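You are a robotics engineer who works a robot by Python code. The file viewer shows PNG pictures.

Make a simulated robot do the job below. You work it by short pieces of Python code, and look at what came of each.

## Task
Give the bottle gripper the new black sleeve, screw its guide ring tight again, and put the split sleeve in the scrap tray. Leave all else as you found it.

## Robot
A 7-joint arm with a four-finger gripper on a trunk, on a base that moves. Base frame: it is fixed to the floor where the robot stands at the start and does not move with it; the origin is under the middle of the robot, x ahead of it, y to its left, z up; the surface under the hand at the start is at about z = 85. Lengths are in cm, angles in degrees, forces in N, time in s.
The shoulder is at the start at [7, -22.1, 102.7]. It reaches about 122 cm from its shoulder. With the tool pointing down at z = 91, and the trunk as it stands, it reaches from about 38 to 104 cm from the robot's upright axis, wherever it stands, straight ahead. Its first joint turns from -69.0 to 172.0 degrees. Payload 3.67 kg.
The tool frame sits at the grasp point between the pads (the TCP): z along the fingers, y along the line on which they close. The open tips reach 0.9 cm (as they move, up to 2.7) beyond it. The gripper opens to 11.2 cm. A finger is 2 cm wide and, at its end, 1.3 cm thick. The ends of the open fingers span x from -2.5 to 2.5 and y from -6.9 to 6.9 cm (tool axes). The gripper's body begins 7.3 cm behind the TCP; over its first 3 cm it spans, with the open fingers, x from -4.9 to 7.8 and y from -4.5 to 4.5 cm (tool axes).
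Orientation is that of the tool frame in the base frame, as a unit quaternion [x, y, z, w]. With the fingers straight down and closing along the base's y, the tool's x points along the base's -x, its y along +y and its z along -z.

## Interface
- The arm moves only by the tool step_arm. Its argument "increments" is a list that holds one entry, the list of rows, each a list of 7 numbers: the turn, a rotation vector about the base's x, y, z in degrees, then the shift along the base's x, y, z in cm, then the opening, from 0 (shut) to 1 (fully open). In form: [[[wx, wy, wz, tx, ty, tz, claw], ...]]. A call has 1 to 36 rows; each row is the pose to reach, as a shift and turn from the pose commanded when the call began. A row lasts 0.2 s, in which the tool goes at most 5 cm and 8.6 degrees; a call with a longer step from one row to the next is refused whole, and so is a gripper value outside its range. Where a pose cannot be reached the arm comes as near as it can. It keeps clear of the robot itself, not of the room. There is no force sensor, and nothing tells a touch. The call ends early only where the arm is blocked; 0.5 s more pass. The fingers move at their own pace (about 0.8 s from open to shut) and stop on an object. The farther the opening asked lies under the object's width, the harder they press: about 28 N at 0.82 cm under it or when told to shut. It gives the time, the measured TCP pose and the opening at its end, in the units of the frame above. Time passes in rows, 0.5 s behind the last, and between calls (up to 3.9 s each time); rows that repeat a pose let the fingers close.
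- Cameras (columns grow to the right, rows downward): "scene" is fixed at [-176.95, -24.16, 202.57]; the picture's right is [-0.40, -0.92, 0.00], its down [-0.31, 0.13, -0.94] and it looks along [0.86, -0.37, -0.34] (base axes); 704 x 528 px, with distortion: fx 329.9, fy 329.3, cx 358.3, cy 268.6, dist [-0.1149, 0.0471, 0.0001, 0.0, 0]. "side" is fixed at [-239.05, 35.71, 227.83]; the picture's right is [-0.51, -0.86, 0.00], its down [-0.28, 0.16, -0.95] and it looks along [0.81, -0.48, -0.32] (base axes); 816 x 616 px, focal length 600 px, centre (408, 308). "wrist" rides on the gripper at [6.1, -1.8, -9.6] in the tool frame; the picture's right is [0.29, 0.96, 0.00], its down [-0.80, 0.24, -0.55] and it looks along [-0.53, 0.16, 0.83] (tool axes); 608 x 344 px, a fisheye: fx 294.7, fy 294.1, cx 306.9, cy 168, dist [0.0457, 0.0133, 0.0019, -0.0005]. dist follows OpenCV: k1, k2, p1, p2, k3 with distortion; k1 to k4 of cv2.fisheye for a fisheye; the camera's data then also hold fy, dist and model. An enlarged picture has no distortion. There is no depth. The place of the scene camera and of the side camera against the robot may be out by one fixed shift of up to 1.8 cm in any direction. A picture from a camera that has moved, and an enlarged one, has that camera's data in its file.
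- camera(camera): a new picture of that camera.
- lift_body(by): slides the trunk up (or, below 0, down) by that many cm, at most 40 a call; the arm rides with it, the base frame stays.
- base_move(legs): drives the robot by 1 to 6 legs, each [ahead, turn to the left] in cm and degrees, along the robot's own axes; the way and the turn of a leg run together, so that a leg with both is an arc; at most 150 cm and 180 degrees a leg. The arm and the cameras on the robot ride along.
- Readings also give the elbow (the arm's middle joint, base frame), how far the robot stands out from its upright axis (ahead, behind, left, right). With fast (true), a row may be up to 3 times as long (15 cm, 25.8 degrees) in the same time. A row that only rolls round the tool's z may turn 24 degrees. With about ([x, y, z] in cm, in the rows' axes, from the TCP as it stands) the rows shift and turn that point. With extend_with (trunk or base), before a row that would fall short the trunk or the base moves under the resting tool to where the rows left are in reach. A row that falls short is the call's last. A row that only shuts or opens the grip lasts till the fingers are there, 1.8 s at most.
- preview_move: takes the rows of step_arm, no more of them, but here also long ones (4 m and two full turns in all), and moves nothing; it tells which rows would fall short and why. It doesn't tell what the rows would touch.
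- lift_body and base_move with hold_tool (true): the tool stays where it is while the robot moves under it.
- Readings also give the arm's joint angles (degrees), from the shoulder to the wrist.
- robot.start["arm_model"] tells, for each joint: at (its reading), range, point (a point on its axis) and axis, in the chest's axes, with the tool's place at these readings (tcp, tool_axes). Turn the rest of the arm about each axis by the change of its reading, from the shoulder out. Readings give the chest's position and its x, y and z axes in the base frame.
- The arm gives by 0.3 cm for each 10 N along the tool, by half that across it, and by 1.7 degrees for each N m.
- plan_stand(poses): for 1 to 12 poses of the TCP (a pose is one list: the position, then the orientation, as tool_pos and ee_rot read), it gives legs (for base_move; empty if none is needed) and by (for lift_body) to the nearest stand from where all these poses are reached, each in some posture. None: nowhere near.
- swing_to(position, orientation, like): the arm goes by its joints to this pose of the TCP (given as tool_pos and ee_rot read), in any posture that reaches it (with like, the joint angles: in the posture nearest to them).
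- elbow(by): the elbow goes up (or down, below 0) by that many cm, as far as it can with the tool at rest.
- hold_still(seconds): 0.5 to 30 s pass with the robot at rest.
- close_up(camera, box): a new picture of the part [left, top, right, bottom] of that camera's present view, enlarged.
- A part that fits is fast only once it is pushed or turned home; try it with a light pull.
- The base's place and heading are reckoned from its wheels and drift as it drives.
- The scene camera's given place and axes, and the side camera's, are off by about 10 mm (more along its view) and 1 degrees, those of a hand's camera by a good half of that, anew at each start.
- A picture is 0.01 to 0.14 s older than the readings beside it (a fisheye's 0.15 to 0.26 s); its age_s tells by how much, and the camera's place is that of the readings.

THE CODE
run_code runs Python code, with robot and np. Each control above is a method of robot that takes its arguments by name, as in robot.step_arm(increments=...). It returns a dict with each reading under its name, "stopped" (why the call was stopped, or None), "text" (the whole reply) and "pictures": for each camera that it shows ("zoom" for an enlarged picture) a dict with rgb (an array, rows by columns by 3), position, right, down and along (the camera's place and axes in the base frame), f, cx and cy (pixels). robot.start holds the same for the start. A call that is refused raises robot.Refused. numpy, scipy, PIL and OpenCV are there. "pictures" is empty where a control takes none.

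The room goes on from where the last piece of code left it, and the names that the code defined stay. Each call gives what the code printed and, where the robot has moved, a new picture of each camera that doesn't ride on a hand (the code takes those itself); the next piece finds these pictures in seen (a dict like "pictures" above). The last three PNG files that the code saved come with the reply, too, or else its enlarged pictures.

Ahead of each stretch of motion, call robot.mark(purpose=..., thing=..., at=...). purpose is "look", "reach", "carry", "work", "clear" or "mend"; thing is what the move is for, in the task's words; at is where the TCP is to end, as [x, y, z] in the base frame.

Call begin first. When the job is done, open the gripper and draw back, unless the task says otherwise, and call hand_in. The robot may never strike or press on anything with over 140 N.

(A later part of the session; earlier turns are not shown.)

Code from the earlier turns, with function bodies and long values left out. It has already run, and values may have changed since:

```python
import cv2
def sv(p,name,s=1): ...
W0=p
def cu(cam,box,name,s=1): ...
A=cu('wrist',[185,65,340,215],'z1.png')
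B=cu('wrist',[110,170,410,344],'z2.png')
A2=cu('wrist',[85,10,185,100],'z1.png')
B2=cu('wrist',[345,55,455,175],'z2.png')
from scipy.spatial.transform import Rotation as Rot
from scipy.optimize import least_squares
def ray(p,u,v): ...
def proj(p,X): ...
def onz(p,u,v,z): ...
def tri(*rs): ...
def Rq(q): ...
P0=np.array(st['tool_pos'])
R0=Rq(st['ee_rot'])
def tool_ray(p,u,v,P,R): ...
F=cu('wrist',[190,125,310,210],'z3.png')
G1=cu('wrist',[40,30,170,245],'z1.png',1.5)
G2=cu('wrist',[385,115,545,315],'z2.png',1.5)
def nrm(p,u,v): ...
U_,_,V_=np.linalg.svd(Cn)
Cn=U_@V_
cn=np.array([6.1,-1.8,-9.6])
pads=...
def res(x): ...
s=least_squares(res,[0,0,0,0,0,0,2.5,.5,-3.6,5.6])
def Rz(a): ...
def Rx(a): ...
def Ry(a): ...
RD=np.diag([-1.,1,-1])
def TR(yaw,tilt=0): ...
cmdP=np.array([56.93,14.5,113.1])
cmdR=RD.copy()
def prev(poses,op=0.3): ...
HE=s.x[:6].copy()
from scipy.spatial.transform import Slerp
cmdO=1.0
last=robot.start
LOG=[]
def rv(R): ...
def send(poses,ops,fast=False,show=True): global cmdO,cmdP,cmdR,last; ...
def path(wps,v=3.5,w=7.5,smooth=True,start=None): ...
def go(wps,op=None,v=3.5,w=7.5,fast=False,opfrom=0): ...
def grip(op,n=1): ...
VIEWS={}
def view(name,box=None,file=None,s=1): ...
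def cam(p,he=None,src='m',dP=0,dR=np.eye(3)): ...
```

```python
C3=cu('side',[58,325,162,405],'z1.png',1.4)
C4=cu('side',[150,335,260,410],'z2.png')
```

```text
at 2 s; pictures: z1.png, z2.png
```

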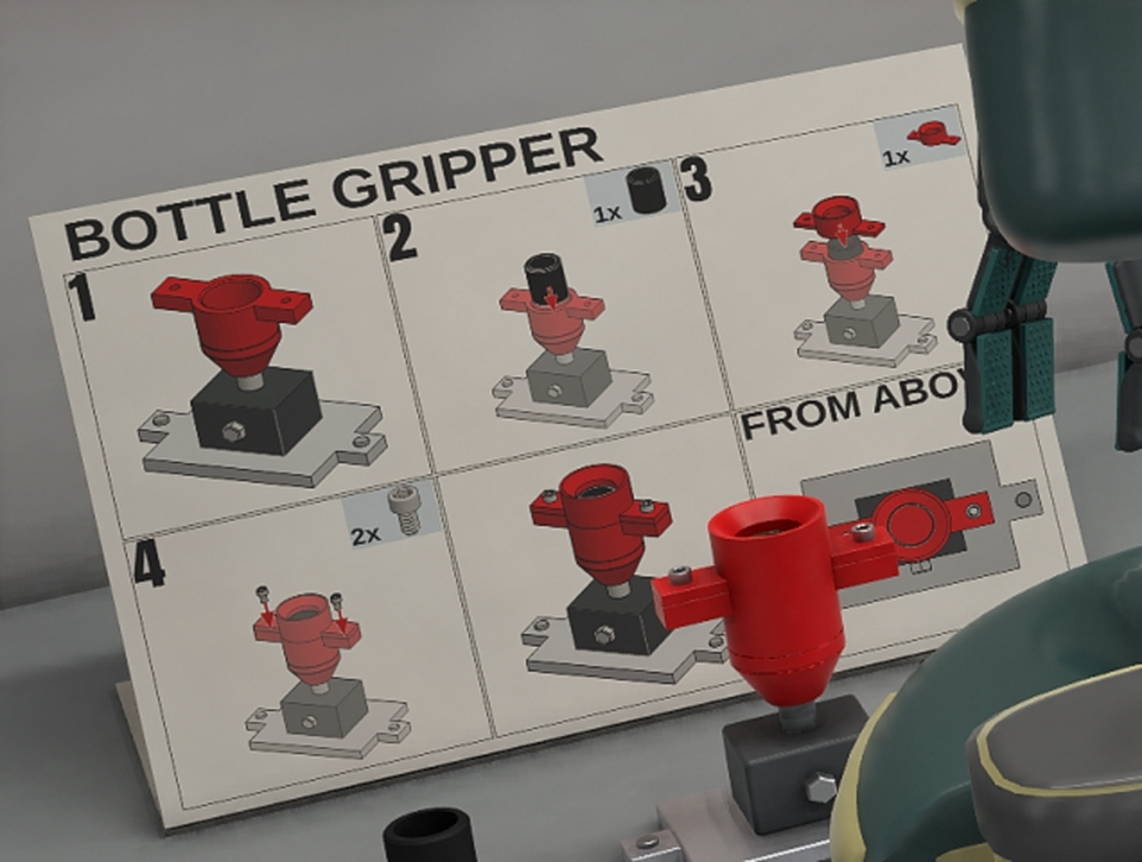

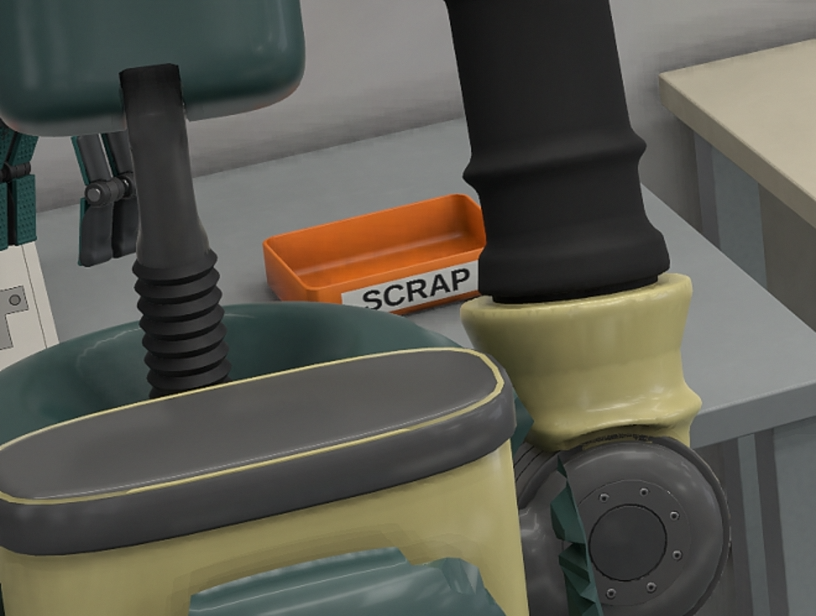

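```python
OBS=[]
def ob(vw,sc,**kw):
    for k,(u,v) in kw.items(): OBS.append((vw,k,(u+.5)/sc-.5,(v+.5)/sc-.5))
ob('A',1,pc1=(168,77),pc2=(513,143),boltL=(522,267))
ob('F',1,sR=(99,301),sL=(506,367),eL1=(570,316),eL2=(552,401))
ob('B2',1,h1=(239,183),h2=(379,212),b1=(190,110),b2=(150,225),b3=(422,280),slv=(195,506))
ob('A2',1,r1a=(146,180),r1b=(181,184),r2a=(448,246),r2b=(480,250),r2c=(475,480),r2d=(504,484))
ob('G1',1.5,sL=(654,380),sR=(184,654),eL1=(668,279),eL2=(697,393),boltL=(293,242),pc2=(174,118))
ob('G1b',1.5,pc1=(30,580),h1=(553,97),h2=(679,9),b1=(481,89),b2=(506,190),b3=(755,19),slv=(735,314))
ob('K1',1.5,r2a=(527,133),r2b=(577,90),r2c=(815,529),r2d=(864,493),r1a=(58,470),r1b=(106,430))
def triall(src='m'):
    out={}
    for k in dict.fromkeys(o[1] for o in OBS):
        rs=[ray(cam(VIEWS[vw],src=src),u,v) for vw,kk,u,v in OBS if kk==k]
        if len(rs)>1: out[k]=tri(*rs)
    return out
for src in 'mc':
    for k,v in triall(src).items(): print(src,k,*v)
```

```text
m pc1 [65.146  6.074 85.324] [0.035, 0.035]
m pc2 [64.106 18.026 85.194] [0.059, 0.059]
m boltL [68.328 19.677 85.73 ] [0.014, 0.014]
m sR [69.193  8.447 98.975] [0.018, 0.018]
m sL [68.537 16.461 98.93 ] [0.03, 0.03]
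m eL1 [67.42  17.473 98.244] [0.023, 0.023]
m eL2 [69.604 17.699 98.232] [0.004, 0.004]
m h1 [59.614 26.835 86.032] [0.025, 0.025]
m h2 [59.287 30.943 85.897] [0.027, 0.027]
m b1 [58.249 24.751 86.044] [0.016, 0.016]
m b2 [61.395 25.014 85.973] [0.024, 0.024]
m b3 [60.706 33.087 85.925] [0.023, 0.023]
m slv [67.909 28.68  89.008] [0.003, 0.003]
m r1a [ 61.639 -12.275  85.197] [0.037, 0.037]
m r1b [ 61.493 -11.368  85.121] [0.047, 0.047]
m r2a [60.885 -3.883 85.397] [0.009, 0.009]
m r2b [60.735 -2.995 85.359] [0.006, 0.006]
m r2c [67.841 -3.252 85.468] [0.016, 0.016]
m r2d [67.744 -2.371 85.383] [0.015, 0.015]
c pc1 [64.91   6.034 85.729] [0.1, 0.1]
c pc2 [63.861 17.861 85.562] [0.098, 0.098]
c boltL [68.025 19.496 86.116] [0.146, 0.146]
c sR [68.929  8.43  99.203] [0.098, 0.098]
c sL [68.255 16.363 99.152] [0.099, 0.099]
c eL1 [67.147 17.36  98.472] [0.109, 0.109]
c eL2 [69.302 17.584 98.467] [0.136, 0.136]
c h1 [59.398 26.566 86.384] [0.195, 0.195]
c h2 [59.064 30.618 86.257] [0.205, 0.205]
c b1 [58.054 24.513 86.379] [0.15, 0.15]
c b2 [61.162 24.766 86.333] [0.191, 0.191]
c b3 [60.46  32.729 86.296] [0.204, 0.204]
c slv [67.582 28.389 89.362] [0.173, 0.173]
c r1a [ 61.458 -12.082  85.735] [0.058, 0.058]
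c r1b [ 61.313 -11.193  85.649] [0.05, 0.05]
c r2a [60.708 -3.818 85.856] [0.103, 0.103]
c r2b [60.56  -2.943 85.812] [0.108, 0.108]
c r2c [67.577 -3.177 85.936] [0.102, 0.102]
c r2d [67.481 -2.307 85.847] [0.104, 0.104]
at 2 s; pictures: none, as the robot has not moved
```

```python
def bp(vw,sc,u,v,z,**k): return onz(cam(VIEWS[vw],**k),(u+.5)/sc-.5,(v+.5)/sc-.5,z)
ke=bp('K1',1.5,678,213,85.75);kb=bp('K1',1.5,215,537,85.75);ks=bp('K1',1.5,297,753,85.75);ks0=bp('K1',1.5,182,615,85.75)
print(ke,kb,ks,ks0)
d=ke-kb; kyaw=np.degrees(np.arctan2(-d[0],d[1]));print(kyaw,np.linalg.norm(d))
print('hole dia',np.linalg.norm(bp('B2',1,225,183,86)-bp('B2',1,253.5,183,86)))
TH=62
RG=TR(-90+kyaw,TH)
ku=d/np.linalg.norm(d)
corner=ke-ku*4.7; corner[2]=84.95
PG=corner-RG@np.array([-2.5,0,2.7]);print(PG)
pre=PG+np.array([0,-1.0,5.5])
prev([(pre,RG),(PG,RG)])
robot.mark(purpose='reach',thing='hex key',at=[float(a) for a in PG])
r=go([(pre,RG)],op=0.22)
p=view('W2',None,'w.png',2)
```

```text
[62.796 -2.611 85.75 ] [ 63.523 -10.723  85.75 ] [ 66.954 -11.634  85.75 ] [ 64.275 -11.818  85.75 ]
5.123195553087094 8.144083065781157
hole dia 0.7740927527392809
[63.323 -8.498 88.425]
every row is in reach
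t 4.8 n 10 P [63.47, -9.64, 93.93] eP [ 0.147 -0.142  0.005] eR [ 0.13  0.13 -0.13] op 2.5 q [141.9, 38.5, 21.7, 117.1, 27.2, -43.3, 61.7] stop None
at 5 s; pictures: scene, side, w.png
```

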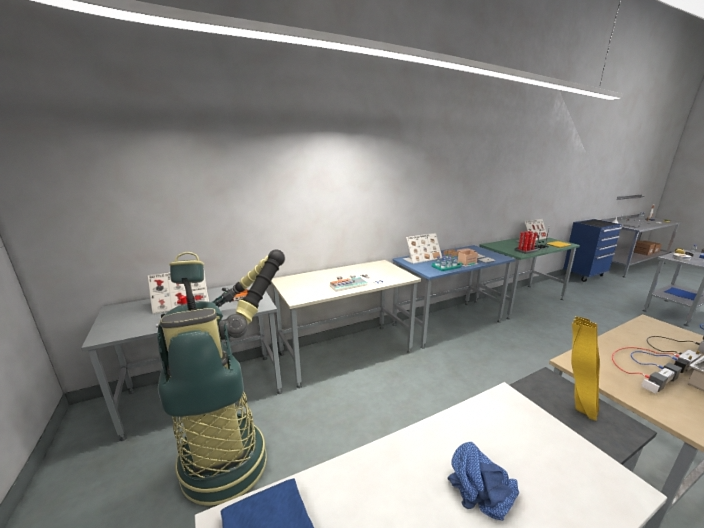

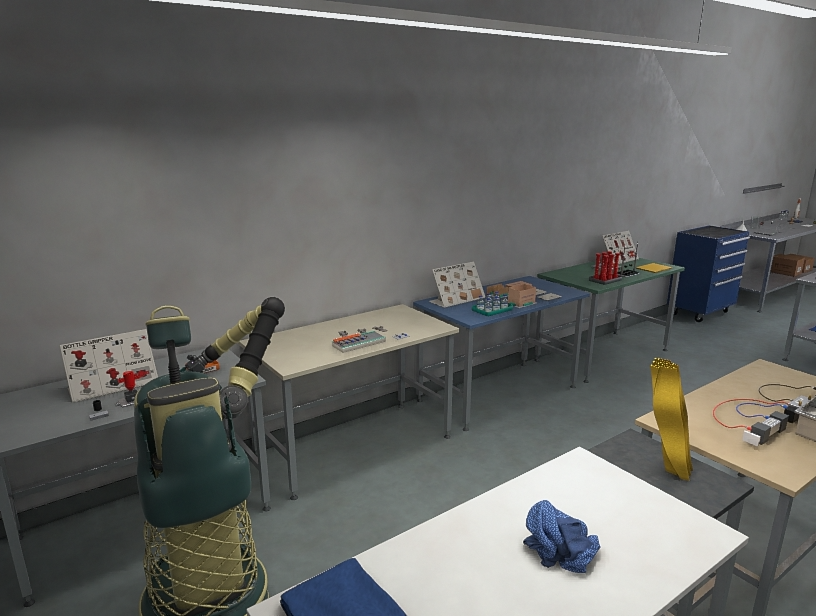

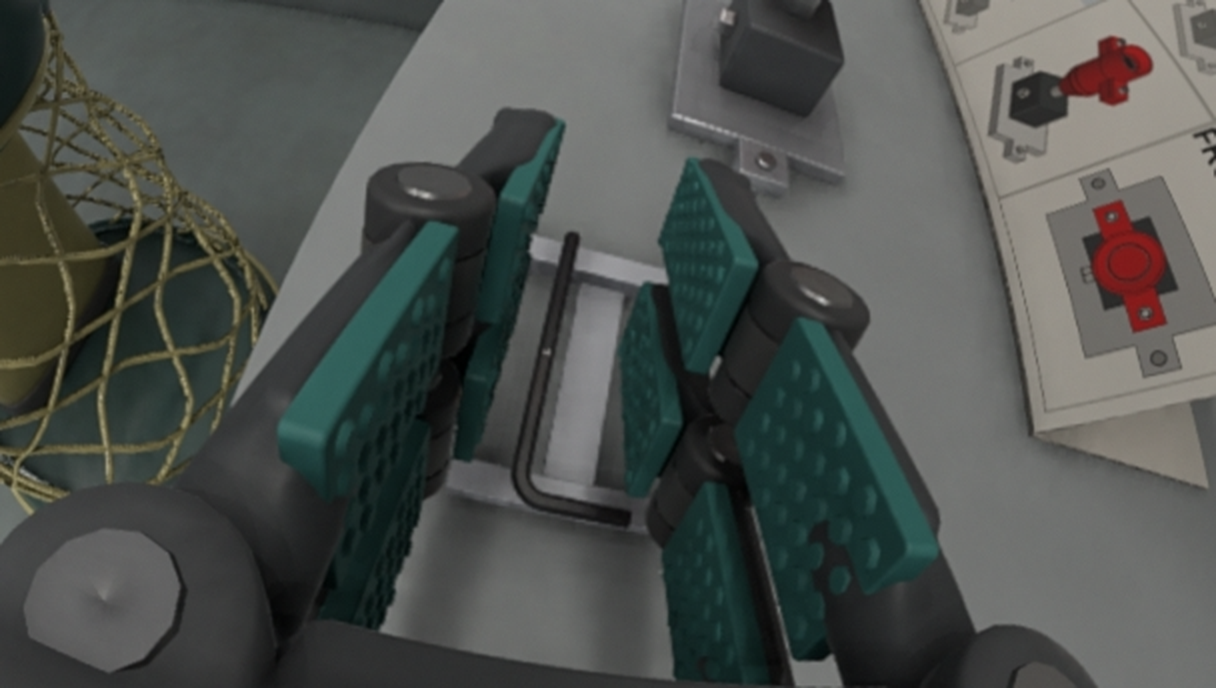

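```python
view('K2',[205,105,365,275],'z1.png',1.5)
view('P2',[320,0,440,110],'z2.png',1.5)
view('F2',[230,45,400,255],'z3.png',1.5)
for k,v in triall().items():
    if k[0] in 'rp': print(k,proj(cam(VIEWS['K2']),v[0])*1.5,proj(cam(VIEWS['P2']),v[0])*1.5)
for X in (ke,kb,ks): print(proj(cam(VIEWS['K2']),X)*1.5)
```

```text
pc1 [ 724.583 -212.012] [100.855 583.914]
pc2 [ 774.043 -599.429] [163.461  93.528]
r1a [139.688 788.649] [-639.493 1850.53 ]
r1b [156.271 707.139] [-618.503 1747.357]
r2a [309.692 160.081] [-424.305 1054.901]
r2b [318.771 108.021] [-412.813  989.005]
r2c [790.849 279.053] [ 184.734 1205.494]
r2d [791.68  229.984] [ 185.785 1143.384]
[471.212 119.011]
[349.881 690.693]
[616.275 853.372]
at 5 s; pictures: z1.png, z2.png, z3.png
```

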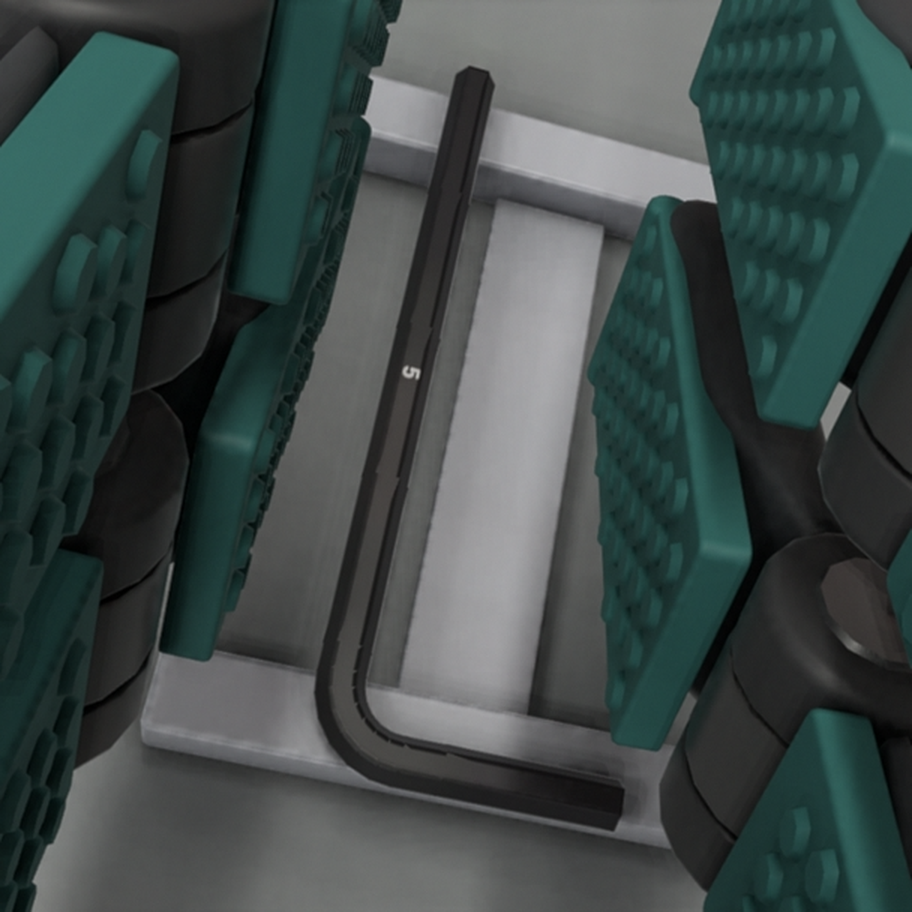

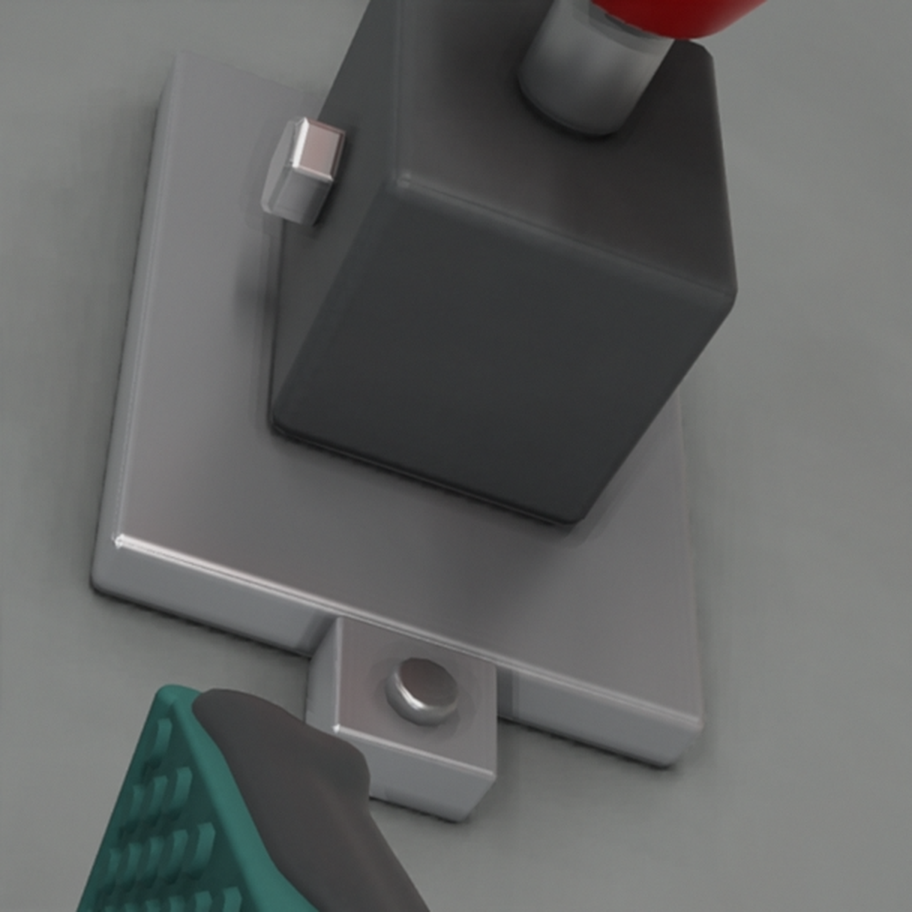

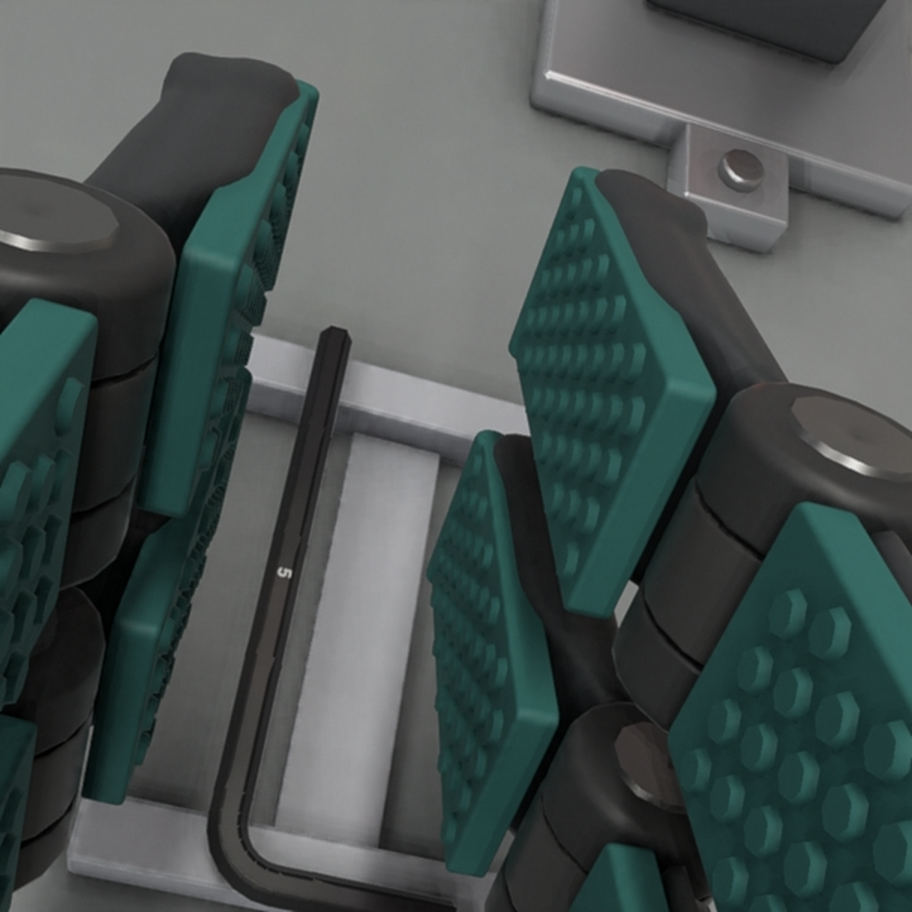

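```python
ob('K2',1.5,r1a=(142,733),five=(410,373),kend=(473,67),cb1=(498,199),cb2=(605,224))
ob('K1',1.5,five=(399,410),kend=(677,213),cb1=(637,289),cb2=(700,378))
ob('P2',1.5,pc1=(117,541),pc2=(176,52),boltR=(427,683),pc4=(701,722),tR1=(336,729),tR2=(495,776))
ob('A',1,boltR=(124,195),pc4=(160,307),tR1=(100,157),tR2=(99,218))
ob('G1b',1.5,tR1=(20,680))
def BA(usepads=True,psig=0.03,rsig=0.08,verbose=True,fz=False):
    names=[k for k in dict.fromkeys(o[1] for o in OBS) if sum(o[1]==k for o in OBS)>1]
    T0=triall(); keys=list(dict.fromkeys(tuple(VIEWS[o[0]]['mP']) for o in OBS))
    oo=[(keys.index(tuple(VIEWS[vw]['mP'])),vw,names.index(k),nrm(VIEWS[vw],u,v)) for vw,k,u,v in OBS if k in names]
    x0=np.concatenate([HE,[2.5,.5,-3.5,5.8,5.62,.85],np.zeros(6*len(keys))]+[T0[k][0] for k in names]); n0=12+6*len(keys)
    def f(x):
        c=cn+x[:3];Cc=Cn@Rot.from_rotvec(np.radians(x[3:6])).as_matrix();r=[]
        dd=x[12:n0].reshape(-1,6);X=x[n0:].reshape(-1,3);dRs=Rot.from_rotvec(np.radians(dd[:,3:])).as_matrix()
        for i,vw,j,m in oo:
            R=dRs[i]@VIEWS[vw]['mR'];P=VIEWS[vw]['mP']+dd[i,:3]
            d=Cc.T@(R.T@(X[j]-P)-c); r+=list((d[:2]/d[2]-m)*300/0.3)
        if usepads:
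          for g,sy,sx,io,tb,u,v in pads:
            Y=np.array([sx*(x[6] if io=='o' else x[7]),sy*(x[10] if tb=='t' else x[9]),x[11] if tb=='t' else x[8]])
            d=Cc.T@(Y-c); r+=list((d[:2]/d[2]-nrm(g,u/1.5,v/1.5))*300/1.0)
        r+=list((x[6:12]-[2.5,.5,-3.5,5.8,5.62,.85])/[.3,.3,1,.3,.1,.5])
        r+=list((dd[:,:3]/psig).ravel())+list((dd[:,3:]/rsig).ravel())+list(x[:6]/1.)
        return np.array(r)
    s=least_squares(f,x0,loss='soft_l1',f_scale=2)
    sd=np.sqrt(np.diag(np.linalg.inv(s.jac.T@s.jac)))
    if verbose:
        print('he',s.x[:6],'sd',sd[:6],'cam',cn+s.x[:3],'pads',s.x[6:12]);print('rms px',np.std(s.fun[:2*len(oo)])*.3);print(s.x[12:n0].reshape(-1,6))
        print([(o[1],names[o[2]],(s.fun[2*i:2*i+2]*.3).round(1)) for i,o in enumerate(oo) if np.abs(s.fun[2*i:2*i+2]).max()*.3>0.8])
    return s.x[:6],{k:s.x[n0+3*i:n0+3*i+3] for i,k in enumerate(names)},{k:s.x[12+6*i:18+6*i] for i,k in enumerate(keys)}
he,PT,DD=BA(False);print({k:v.round(2) for k,v in PT.items()})
he,PT,DD=BA(True);print({k:v.round(2) for k,v in PT.items()})
```

```text
he [-0.561 -0.108  0.377 -0.318 -0.471  0.855] sd [0.172 0.239 0.181 0.287 0.122 0.332] cam [ 5.539 -1.908 -9.223] pads [ 2.5   0.5  -3.5   5.8   5.62  0.85]
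rms px 0.14853155444467847
[[ 0.001  0.001  0.001  0.014  0.017  0.015]
 [-0.    -0.001 -0.002 -0.008 -0.009 -0.045]
 [-0.    -0.     0.001 -0.006 -0.009  0.03 ]]
[]
{'pc1': array([64.3 ,  5.48, 86.73]), 'pc2': array([63.38, 17.09, 86.74]), 'boltL': array([67.49, 18.65, 87.22]), 'sR': array([68.33,  7.68, 99.95]), 'sL': array([ 67.75,  15.47, 100.01]), 'eL1': array([66.66, 16.46, 99.36]), 'eL2': array([68.79, 16.66, 99.32]), 'h1': array([59.09, 25.66, 87.64]), 'h2': array([58.82, 29.63, 87.55]), 'b1': array([57.76, 23.66, 87.64]), 'b2': array([60.8 , 23.88, 87.56]), 'b3': array([60.22, 31.7 , 87.58]), 'slv': array([67.18, 27.35, 90.49]), 'r1a': array([ 60.64, -12.23,  86.7 ]), 'r1b': array([ 60.51, -11.37,  86.61]), 'r2a': array([60.02, -4.14, 86.84]), 'r2b': array([59.88, -3.28, 86.8 ]), 'r2c': array([66.8 , -3.62, 86.79]), 'r2d': array([66.71, -2.76, 86.72]), 'five': array([62.2 , -7.58, 87.32]), 'kend': array([61.8 , -2.95, 87.31]), 'cb1': array([62.65, -4.08, 86.17]), 'cb2': array([64.16, -3.97, 86.24]), 'boltR': array([68.68,  4.52, 87.07]), 'pc4': array([72.89,  6.15, 86.7 ]), 'tR1': array([67.64,  3.52, 86.73]), 'tR2': array([69.89,  3.68, 86.75])}
he [-0.633  0.751  0.43  -0.677 -0.616  0.156] sd [0.088 0.03  0.183 0.144 0.099 0.073] cam [ 5.467 -1.049 -9.17 ] pads [ 2.505  0.543 -3.945  5.861  5.667  0.478]
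rms px 0.16823776573009402
[[ 0.024 -0.017  0.004 -0.052 -0.019  0.051]
 [-0.041  0.014  0.015  0.069  0.031 -0.072]
 [ 0.012  0.003 -0.02  -0.063 -0.014  0.04 ]]
[]
{'pc1': array([65.09,  5.98, 86.01]), 'pc2': array([64.03, 17.83, 85.94]), 'boltL': array([68.28, 19.53, 86.28]), 'sR': array([69.16,  8.37, 99.47]), 'sL': array([68.54, 16.39, 99.4 ]), 'eL1': array([67.42, 17.39, 98.71]), 'eL2': array([69.6 , 17.62, 98.68]), 'h1': array([59.6 , 26.66, 86.6 ]), 'h2': array([59.27, 30.74, 86.46]), 'b1': array([58.24, 24.59, 86.62]), 'b2': array([61.37, 24.85, 86.54]), 'b3': array([60.69, 32.89, 86.47]), 'slv': array([67.89, 28.54, 89.49]), 'r1a': array([ 61.53, -12.2 ,  86.04]), 'r1b': array([ 61.37, -11.26,  86.04]), 'r2a': array([60.81, -3.89, 86.17]), 'r2b': array([60.66, -3.01, 86.12]), 'r2c': array([67.72, -3.28, 86.21]), 'r2d': array([67.62, -2.41, 86.12]), 'five': array([63.08, -7.38, 86.66]), 'kend': array([62.62, -2.65, 86.65]), 'cb1': array([63.51, -3.81, 85.48]), 'cb2': array([65.06, -3.68, 85.56]), 'boltR': array([69.59,  5.06, 86.4 ]), 'pc4': array([73.9 ,  6.76, 86.04]), 'tR1': array([68.54,  4.01, 86.05]), 'tR2': array([70.85,  4.2 , 86.09])}
at 5 s; pictures: none, as the robot has not moved
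```

```python
HE=he.copy()
def tray(vw,sc,u,v):
    p=VIEWS[vw]; n=nrm(p,(u+.5)/sc-.5,(v+.5)/sc-.5); Cc=Cn@Rot.from_rotvec(np.radians(HE[3:6])).as_matrix()
    d=Cc@np.array([n[0],n[1],1]); return cn+HE[:3],d/np.linalg.norm(d)
def tplane(vw,sc,u,v,ax,val):
    o,d=tray(vw,sc,u,v); return o+d*(val-o[ax])/d[ax]
for nm,u,v,xx in [('R1o',577,168,2.5),('R1i',510,347,.54),('R2i',481,433,-.54),('R2o',428,573,-2.5),('L1o',318,88,2.5),('L2i',251,372,-.54),('R1ob',668,385,2.5),('R1ib',564,607,.54),('R2ib',520,718,-.54),('R2ob',447,866,-2.5),('L1ob',236,264,2.5),('L1ib',186,514,.54),('L2ob',124,800,-2.5)]:
    print(nm,tplane('F2',1.5,u,v,0,xx),tplane('F2',1.5,u,v,1,1.3 if nm[0]=='R' else -1.3))
for u,v in [(473,70),(410,373),(350,640),(622,800)]: print(bp('K2',1.5,u,v,86.6))
print(bp('K1',1.5,678,213,86.6),bp('K1',1.5,215,537,86.6),bp('K1',1.5,297,753,86.6))
print('hole dia',np.linalg.norm(bp('B2',1,225,183,86.55)-bp('B2',1,253.5,183,86.55)))
```

```text
R1o [2.5   1.271 2.24 ] [2.463 1.3   2.382]
R1i [0.54  1.261 2.258] [0.457 1.3   2.449]
R2i [-0.54   1.293  2.286] [-0.558  1.3    2.32 ]
R2o [-2.5    1.267  2.242] [-2.615  1.3    2.407]
L1o [ 2.5   -1.281  2.304] [ 2.251 -1.3    3.267]
L2i [-0.54  -1.285  2.3  ] [-0.918 -1.3    3.022]
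R1ob [ 2.5    1.43  -2.203] [ 2.656  1.3   -2.57 ]
R1ib [ 0.54   1.441 -2.125] [ 0.819  1.3   -2.524]
R2ib [-0.54   1.461 -2.209] [-0.154  1.3   -2.656]
R2ob [-2.5    1.46  -2.099] [-1.993  1.3   -2.549]
L1ob [ 2.5   -1.431 -2.174] [ 3.518 -1.3   -4.573]
L1ib [ 0.54  -1.411 -2.107] [ 2.05  -1.3   -4.271]
L2ob [-2.5   -1.413 -2.099] [-0.022 -1.3   -4.298]
[62.606 -2.639 86.6  ]
[63.064 -7.338 86.6  ]
[ 63.345 -10.714  86.6  ]
[ 66.762 -11.559  86.6  ]
[62.722 -2.669 86.6  ] [ 63.438 -10.688  86.6  ] [ 66.827 -11.589  86.6  ]
hole dia 0.7707227501460931
at 5 s; pictures: none, as the robot has not moved
```

```python
kyaw=5.3;ku=Rz(kyaw)@[0,1,0]
RG=TR(-90+kyaw,TH)
corner=np.array([63.07,-7.35,85.72])
PG=corner-RG@np.array([-2.5,0,2.3]);print(PG)
robot.mark(purpose='reach',thing='hex key',at=[float(a) for a in PG])
r=go([(PG-[0.12,-0.1,0],RG)],op=0.16,v=2)
view('K3',[215,60,385,260],'z1.png',1.5)
p=cam(VIEWS['K3']);print(proj(p,PT['kend'])*1.5,proj(p,PT['five'])*1.5)
```

```text
[63.149 -8.203 89.007]
t 5.9 n 4 P [63.06, -8.19, 88.98] eP [ 0.031 -0.087 -0.027] eR [0.24 0.13 0.16] op 1.77 q [135.8, 38.4, 23.8, 117.4, 27.9, -39.9, 57.3] stop None
[477.993 134.756] [413.727 468.148]
at 6 s; pictures: scene, side, z1.png
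```

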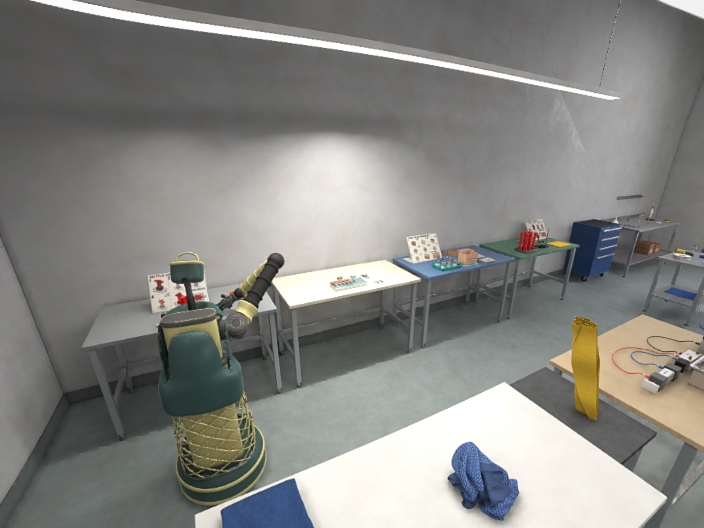

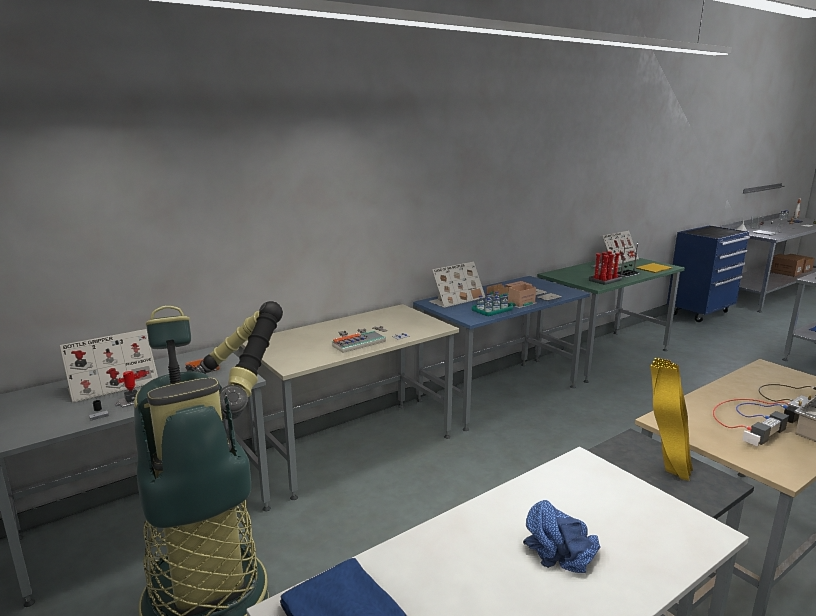

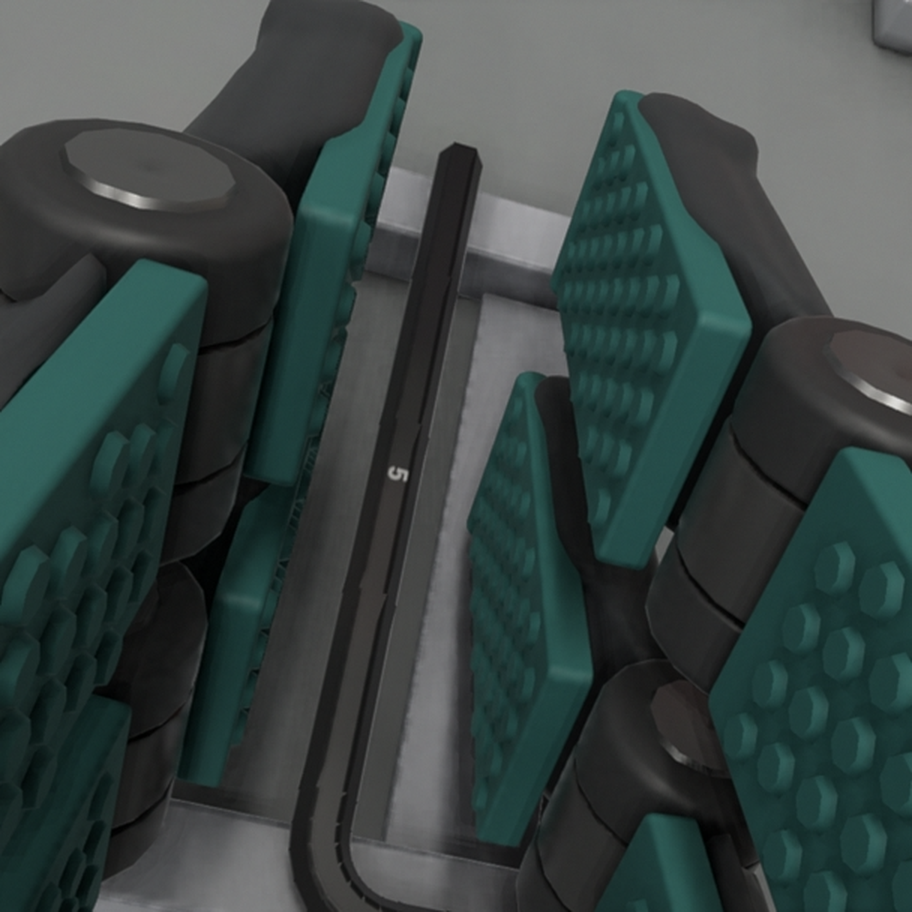

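```python
def intool(X,vw=None):
    P,R=(np.array(last['tool_pos']),Rq(last['ee_rot'])) if vw is None else (VIEWS[vw]['mP'],VIEWS[vw]['mR']); return R.T@(X-P)
for u,v in [(461,146),(397,474),(328,800)]:
    X=bp('K3',1.5,u,v,86.62);print(X,intool(X))
ob('K3',1.5,five=(397,474),kend=(461,144),cb1=(483,295))
he,PT,DD=BA(True,psig=0.07,rsig=0.15);print({k:v.round(2) for k,v in PT.items()})
for l in LOG: print(l[3]['chest position'],l[3]['robot x, y, heading'],l[3]['chest axes'])
```

```text
[62.463 -2.889 86.62 ] [ 0.395 -0.085  5.819]
[62.932 -7.487 86.62 ] [-1.757 -0.056  1.729]
[ 63.234 -10.924  86.62 ] [-3.364 -0.083 -1.325]
he [-0.649  0.731  0.55  -0.619 -0.495  0.189] sd [0.092 0.037 0.266 0.166 0.139 0.078] cam [ 5.451 -1.069 -9.05 ] pads [ 2.502  0.543 -3.825  5.857  5.665  0.601]
rms px 0.15333607279960887
[[ 0.039 -0.027  0.018 -0.021  0.051  0.041]
 [-0.099  0.024  0.016  0.031  0.017 -0.082]
 [-0.039 -0.02  -0.124 -0.164  0.019  0.121]
 [ 0.1    0.022  0.065  0.06  -0.035 -0.056]]
[]
{'pc1': array([65.03,  6.05, 85.87]), 'pc2': array([63.97, 17.91, 85.78]), 'boltL': array([68.2 , 19.58, 86.23]), 'sR': array([69.09,  8.41, 99.38]), 'sL': array([68.44, 16.4 , 99.34]), 'eL1': array([67.33, 17.4 , 98.66]), 'eL2': array([69.5 , 17.63, 98.63]), 'h1': array([59.52, 26.69, 86.57]), 'h2': array([59.2 , 30.77, 86.43]), 'b1': array([58.17, 24.62, 86.58]), 'b2': array([61.29, 24.88, 86.5 ]), 'b3': array([60.62, 32.91, 86.45]), 'slv': array([67.8 , 28.55, 89.47]), 'r1a': array([ 61.47, -12.12,  85.9 ]), 'r1b': array([ 61.32, -11.2 ,  85.86]), 'r2a': array([60.75, -3.83, 86.03]), 'r2b': array([60.6 , -2.95, 85.99]), 'r2c': array([67.67, -3.22, 86.04]), 'r2d': array([67.57, -2.35, 85.95]), 'five': array([63.02, -7.31, 86.55]), 'kend': array([62.56, -2.58, 86.5 ]), 'cb1': array([63.44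, -3.74, 85.32]), 'cb2': array([65.  , -3.61, 85.42]), 'boltR': array([69.53,  5.12, 86.26]), 'pc4': array([73.83,  6.83, 85.9 ]), 'tR1': array([68.48,  4.08, 85.91]), 'tR2': array([70.78,  4.27, 85.95])}
[-0.06, -0.04, 102.72] [0.15, -0.06, -0.0] [[1.0, 0.0, 0.0], [0.0, 1.0, 0.0], [0.0, 0.0, 1.0]]
[-0.06, -0.07, 102.72] [0.15, -0.06, -0.0] [[1.0, 0.0, -0.0001], [0.0, 1.0, 0.0003], [0.0001, -0.0003, 1.0]]
[-0.06, -0.09, 102.73] [0.15, -0.06, -0.0] [[1.0, -0.0001, -0.0001], [0.0001, 1.0, 0.0005], [0.0001, -0.0005, 1.0]]
at 6 s; pictures: none, as the robot has not moved
```

```python
robot.mark(purpose='reach',thing='hex key',at=[float(a) for a in PG])
KEYPICK=(cmdP.copy(),cmdR.copy())
r=grip(0.0)
view('K4',[215,60,385,260],'z1.png',1.2)
robot.mark(purpose='carry',thing='hex key',at=[62,-6,94])
r=go([(cmdP+[0,0,2.0],cmdR,1.5),(cmdP+[-1,2,5.5],TR(-82,55))])
view('K5',[215,60,385,260],'z2.png',1.2)
view('W5',None,'w.png',1.5)
```

```text
t 6.5 n 1 P [63.12, -8.25, 88.97] eP [ 0.091 -0.147 -0.037] eR [0.24 0.22 0.03] op 0.6 q [135.9, 38.5, 23.7, 117.4, 27.9, -40.0, 57.4] stop None
t 7.8 n 4 P [62.07, -6.25, 94.44] eP [ 0.041 -0.147 -0.067] eR [0.3  0.11 0.09] op 0.6 q [144.5, 31.5, 21.8, 118.0, 26.3, -42.1, 64.4] stop None
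at 8 s; pictures: scene, side, z1.png, z2.png, w.png
```

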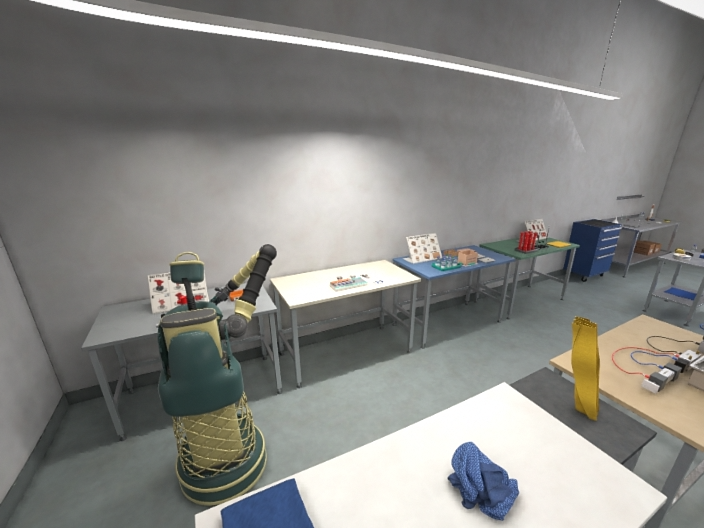

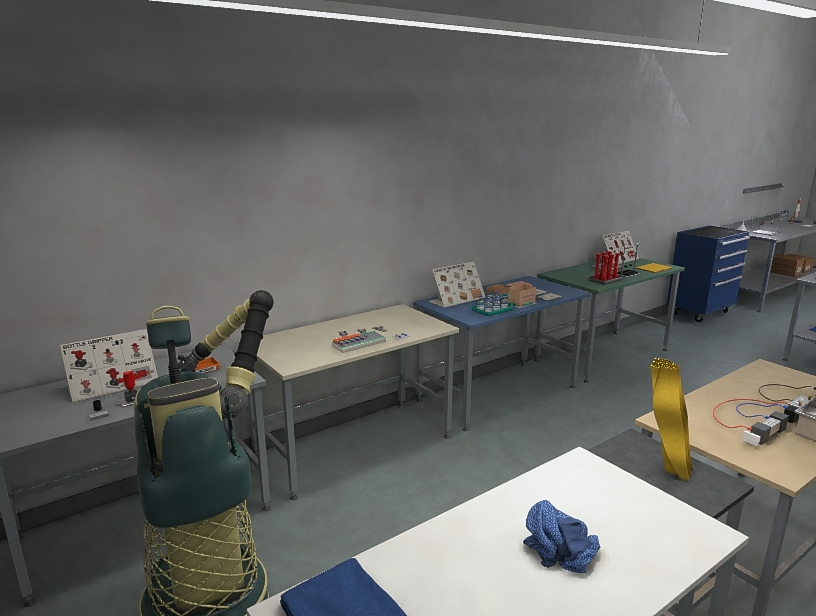

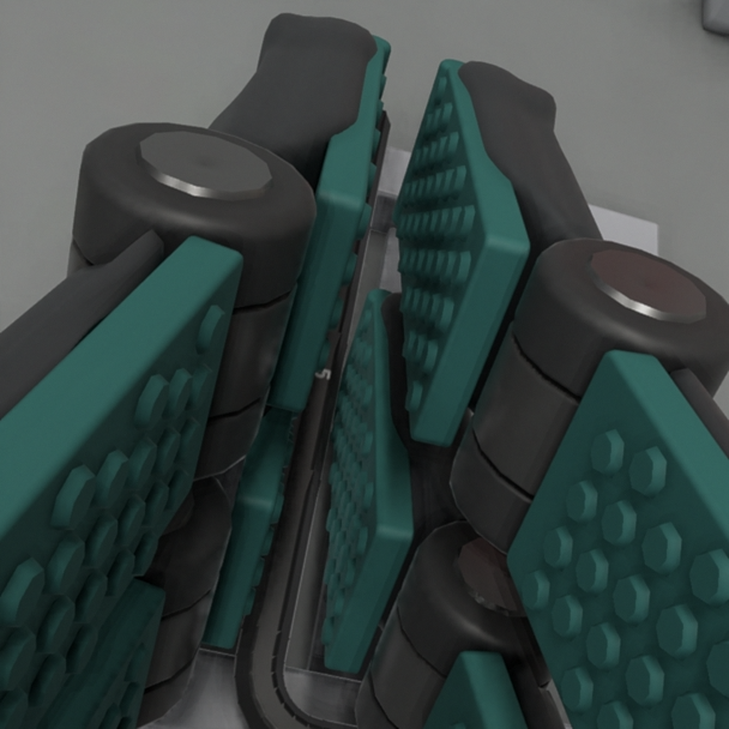

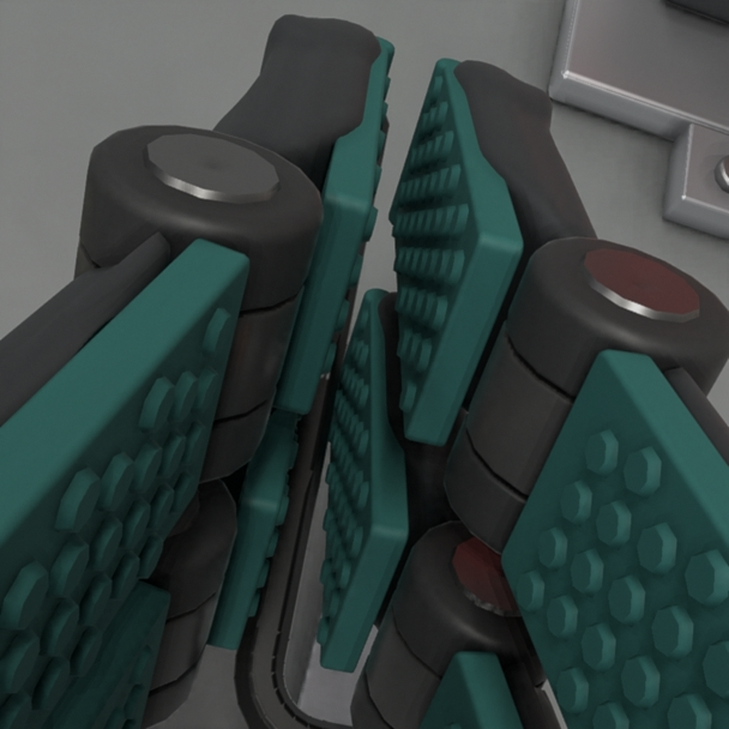

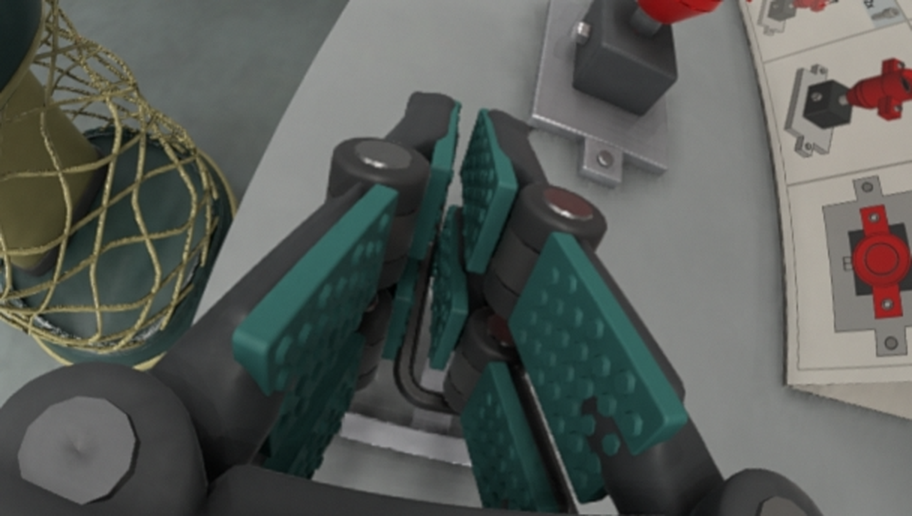

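```python
HE=he.copy()
def corr(vw):
    d=DD.get(tuple(VIEWS[vw]['mP']),np.zeros(6)); return VIEWS[vw]['mP']+d[:3],Rot.from_rotvec(np.radians(d[3:])).as_matrix()@VIEWS[vw]['mR']
Pk,Rk=corr('K3')
tipT=Rk.T@(PT['kend']-[0,0,0.25]-Pk); dirT=Rk.T@(Rz(5.5)@[0,1,0]);print(tipT,dirT, Rk.T@(PT['five']-[0,0,.25]-Pk))
tipT[1]=0; tipT[0]+=0.03
RH=TR(-45,TH-90); print(RH@dirT)
H1=np.array([59.55,26.7,86.55])
PH=H1+[0,0,3.0]-RH@tipT;print(PH)
wps=[([57,10,99],TR(-65,12)),(PH+[0,0,1.5],RH),(PH,RH,2)]
prev([(w[0],w[1]) for w in wps]+[(PH-[0,0,4.3],RH)],0)
robot.mark(purpose='carry',thing='hex key',at=[float(a) for a in PH])
r=go(wps,v=4,w=8)
view('W6',None,'w.png',2)
view('H6',[230,0,420,150],'z1.png',1.5)
```

```text
[ 0.136 -0.069  6.271] [ 0.465 -0.002  0.885] [-2.027 -0.05   2.041]
[ 0.003 -0.005 -1.   ]
[57.572 28.678 95.165]
every row is in reach
t 13.7 n 14 P [57.53, 28.77, 95.05] eP [-0.042  0.092 -0.115] eR [ 0.04  0.18 -0.07] op 0.6 q [137.1, -15.2, 63.0, 94.1, -60.4, -76.6, 135.5] stop None
at 14 s; pictures: scene, side, w.png, z1.png
```

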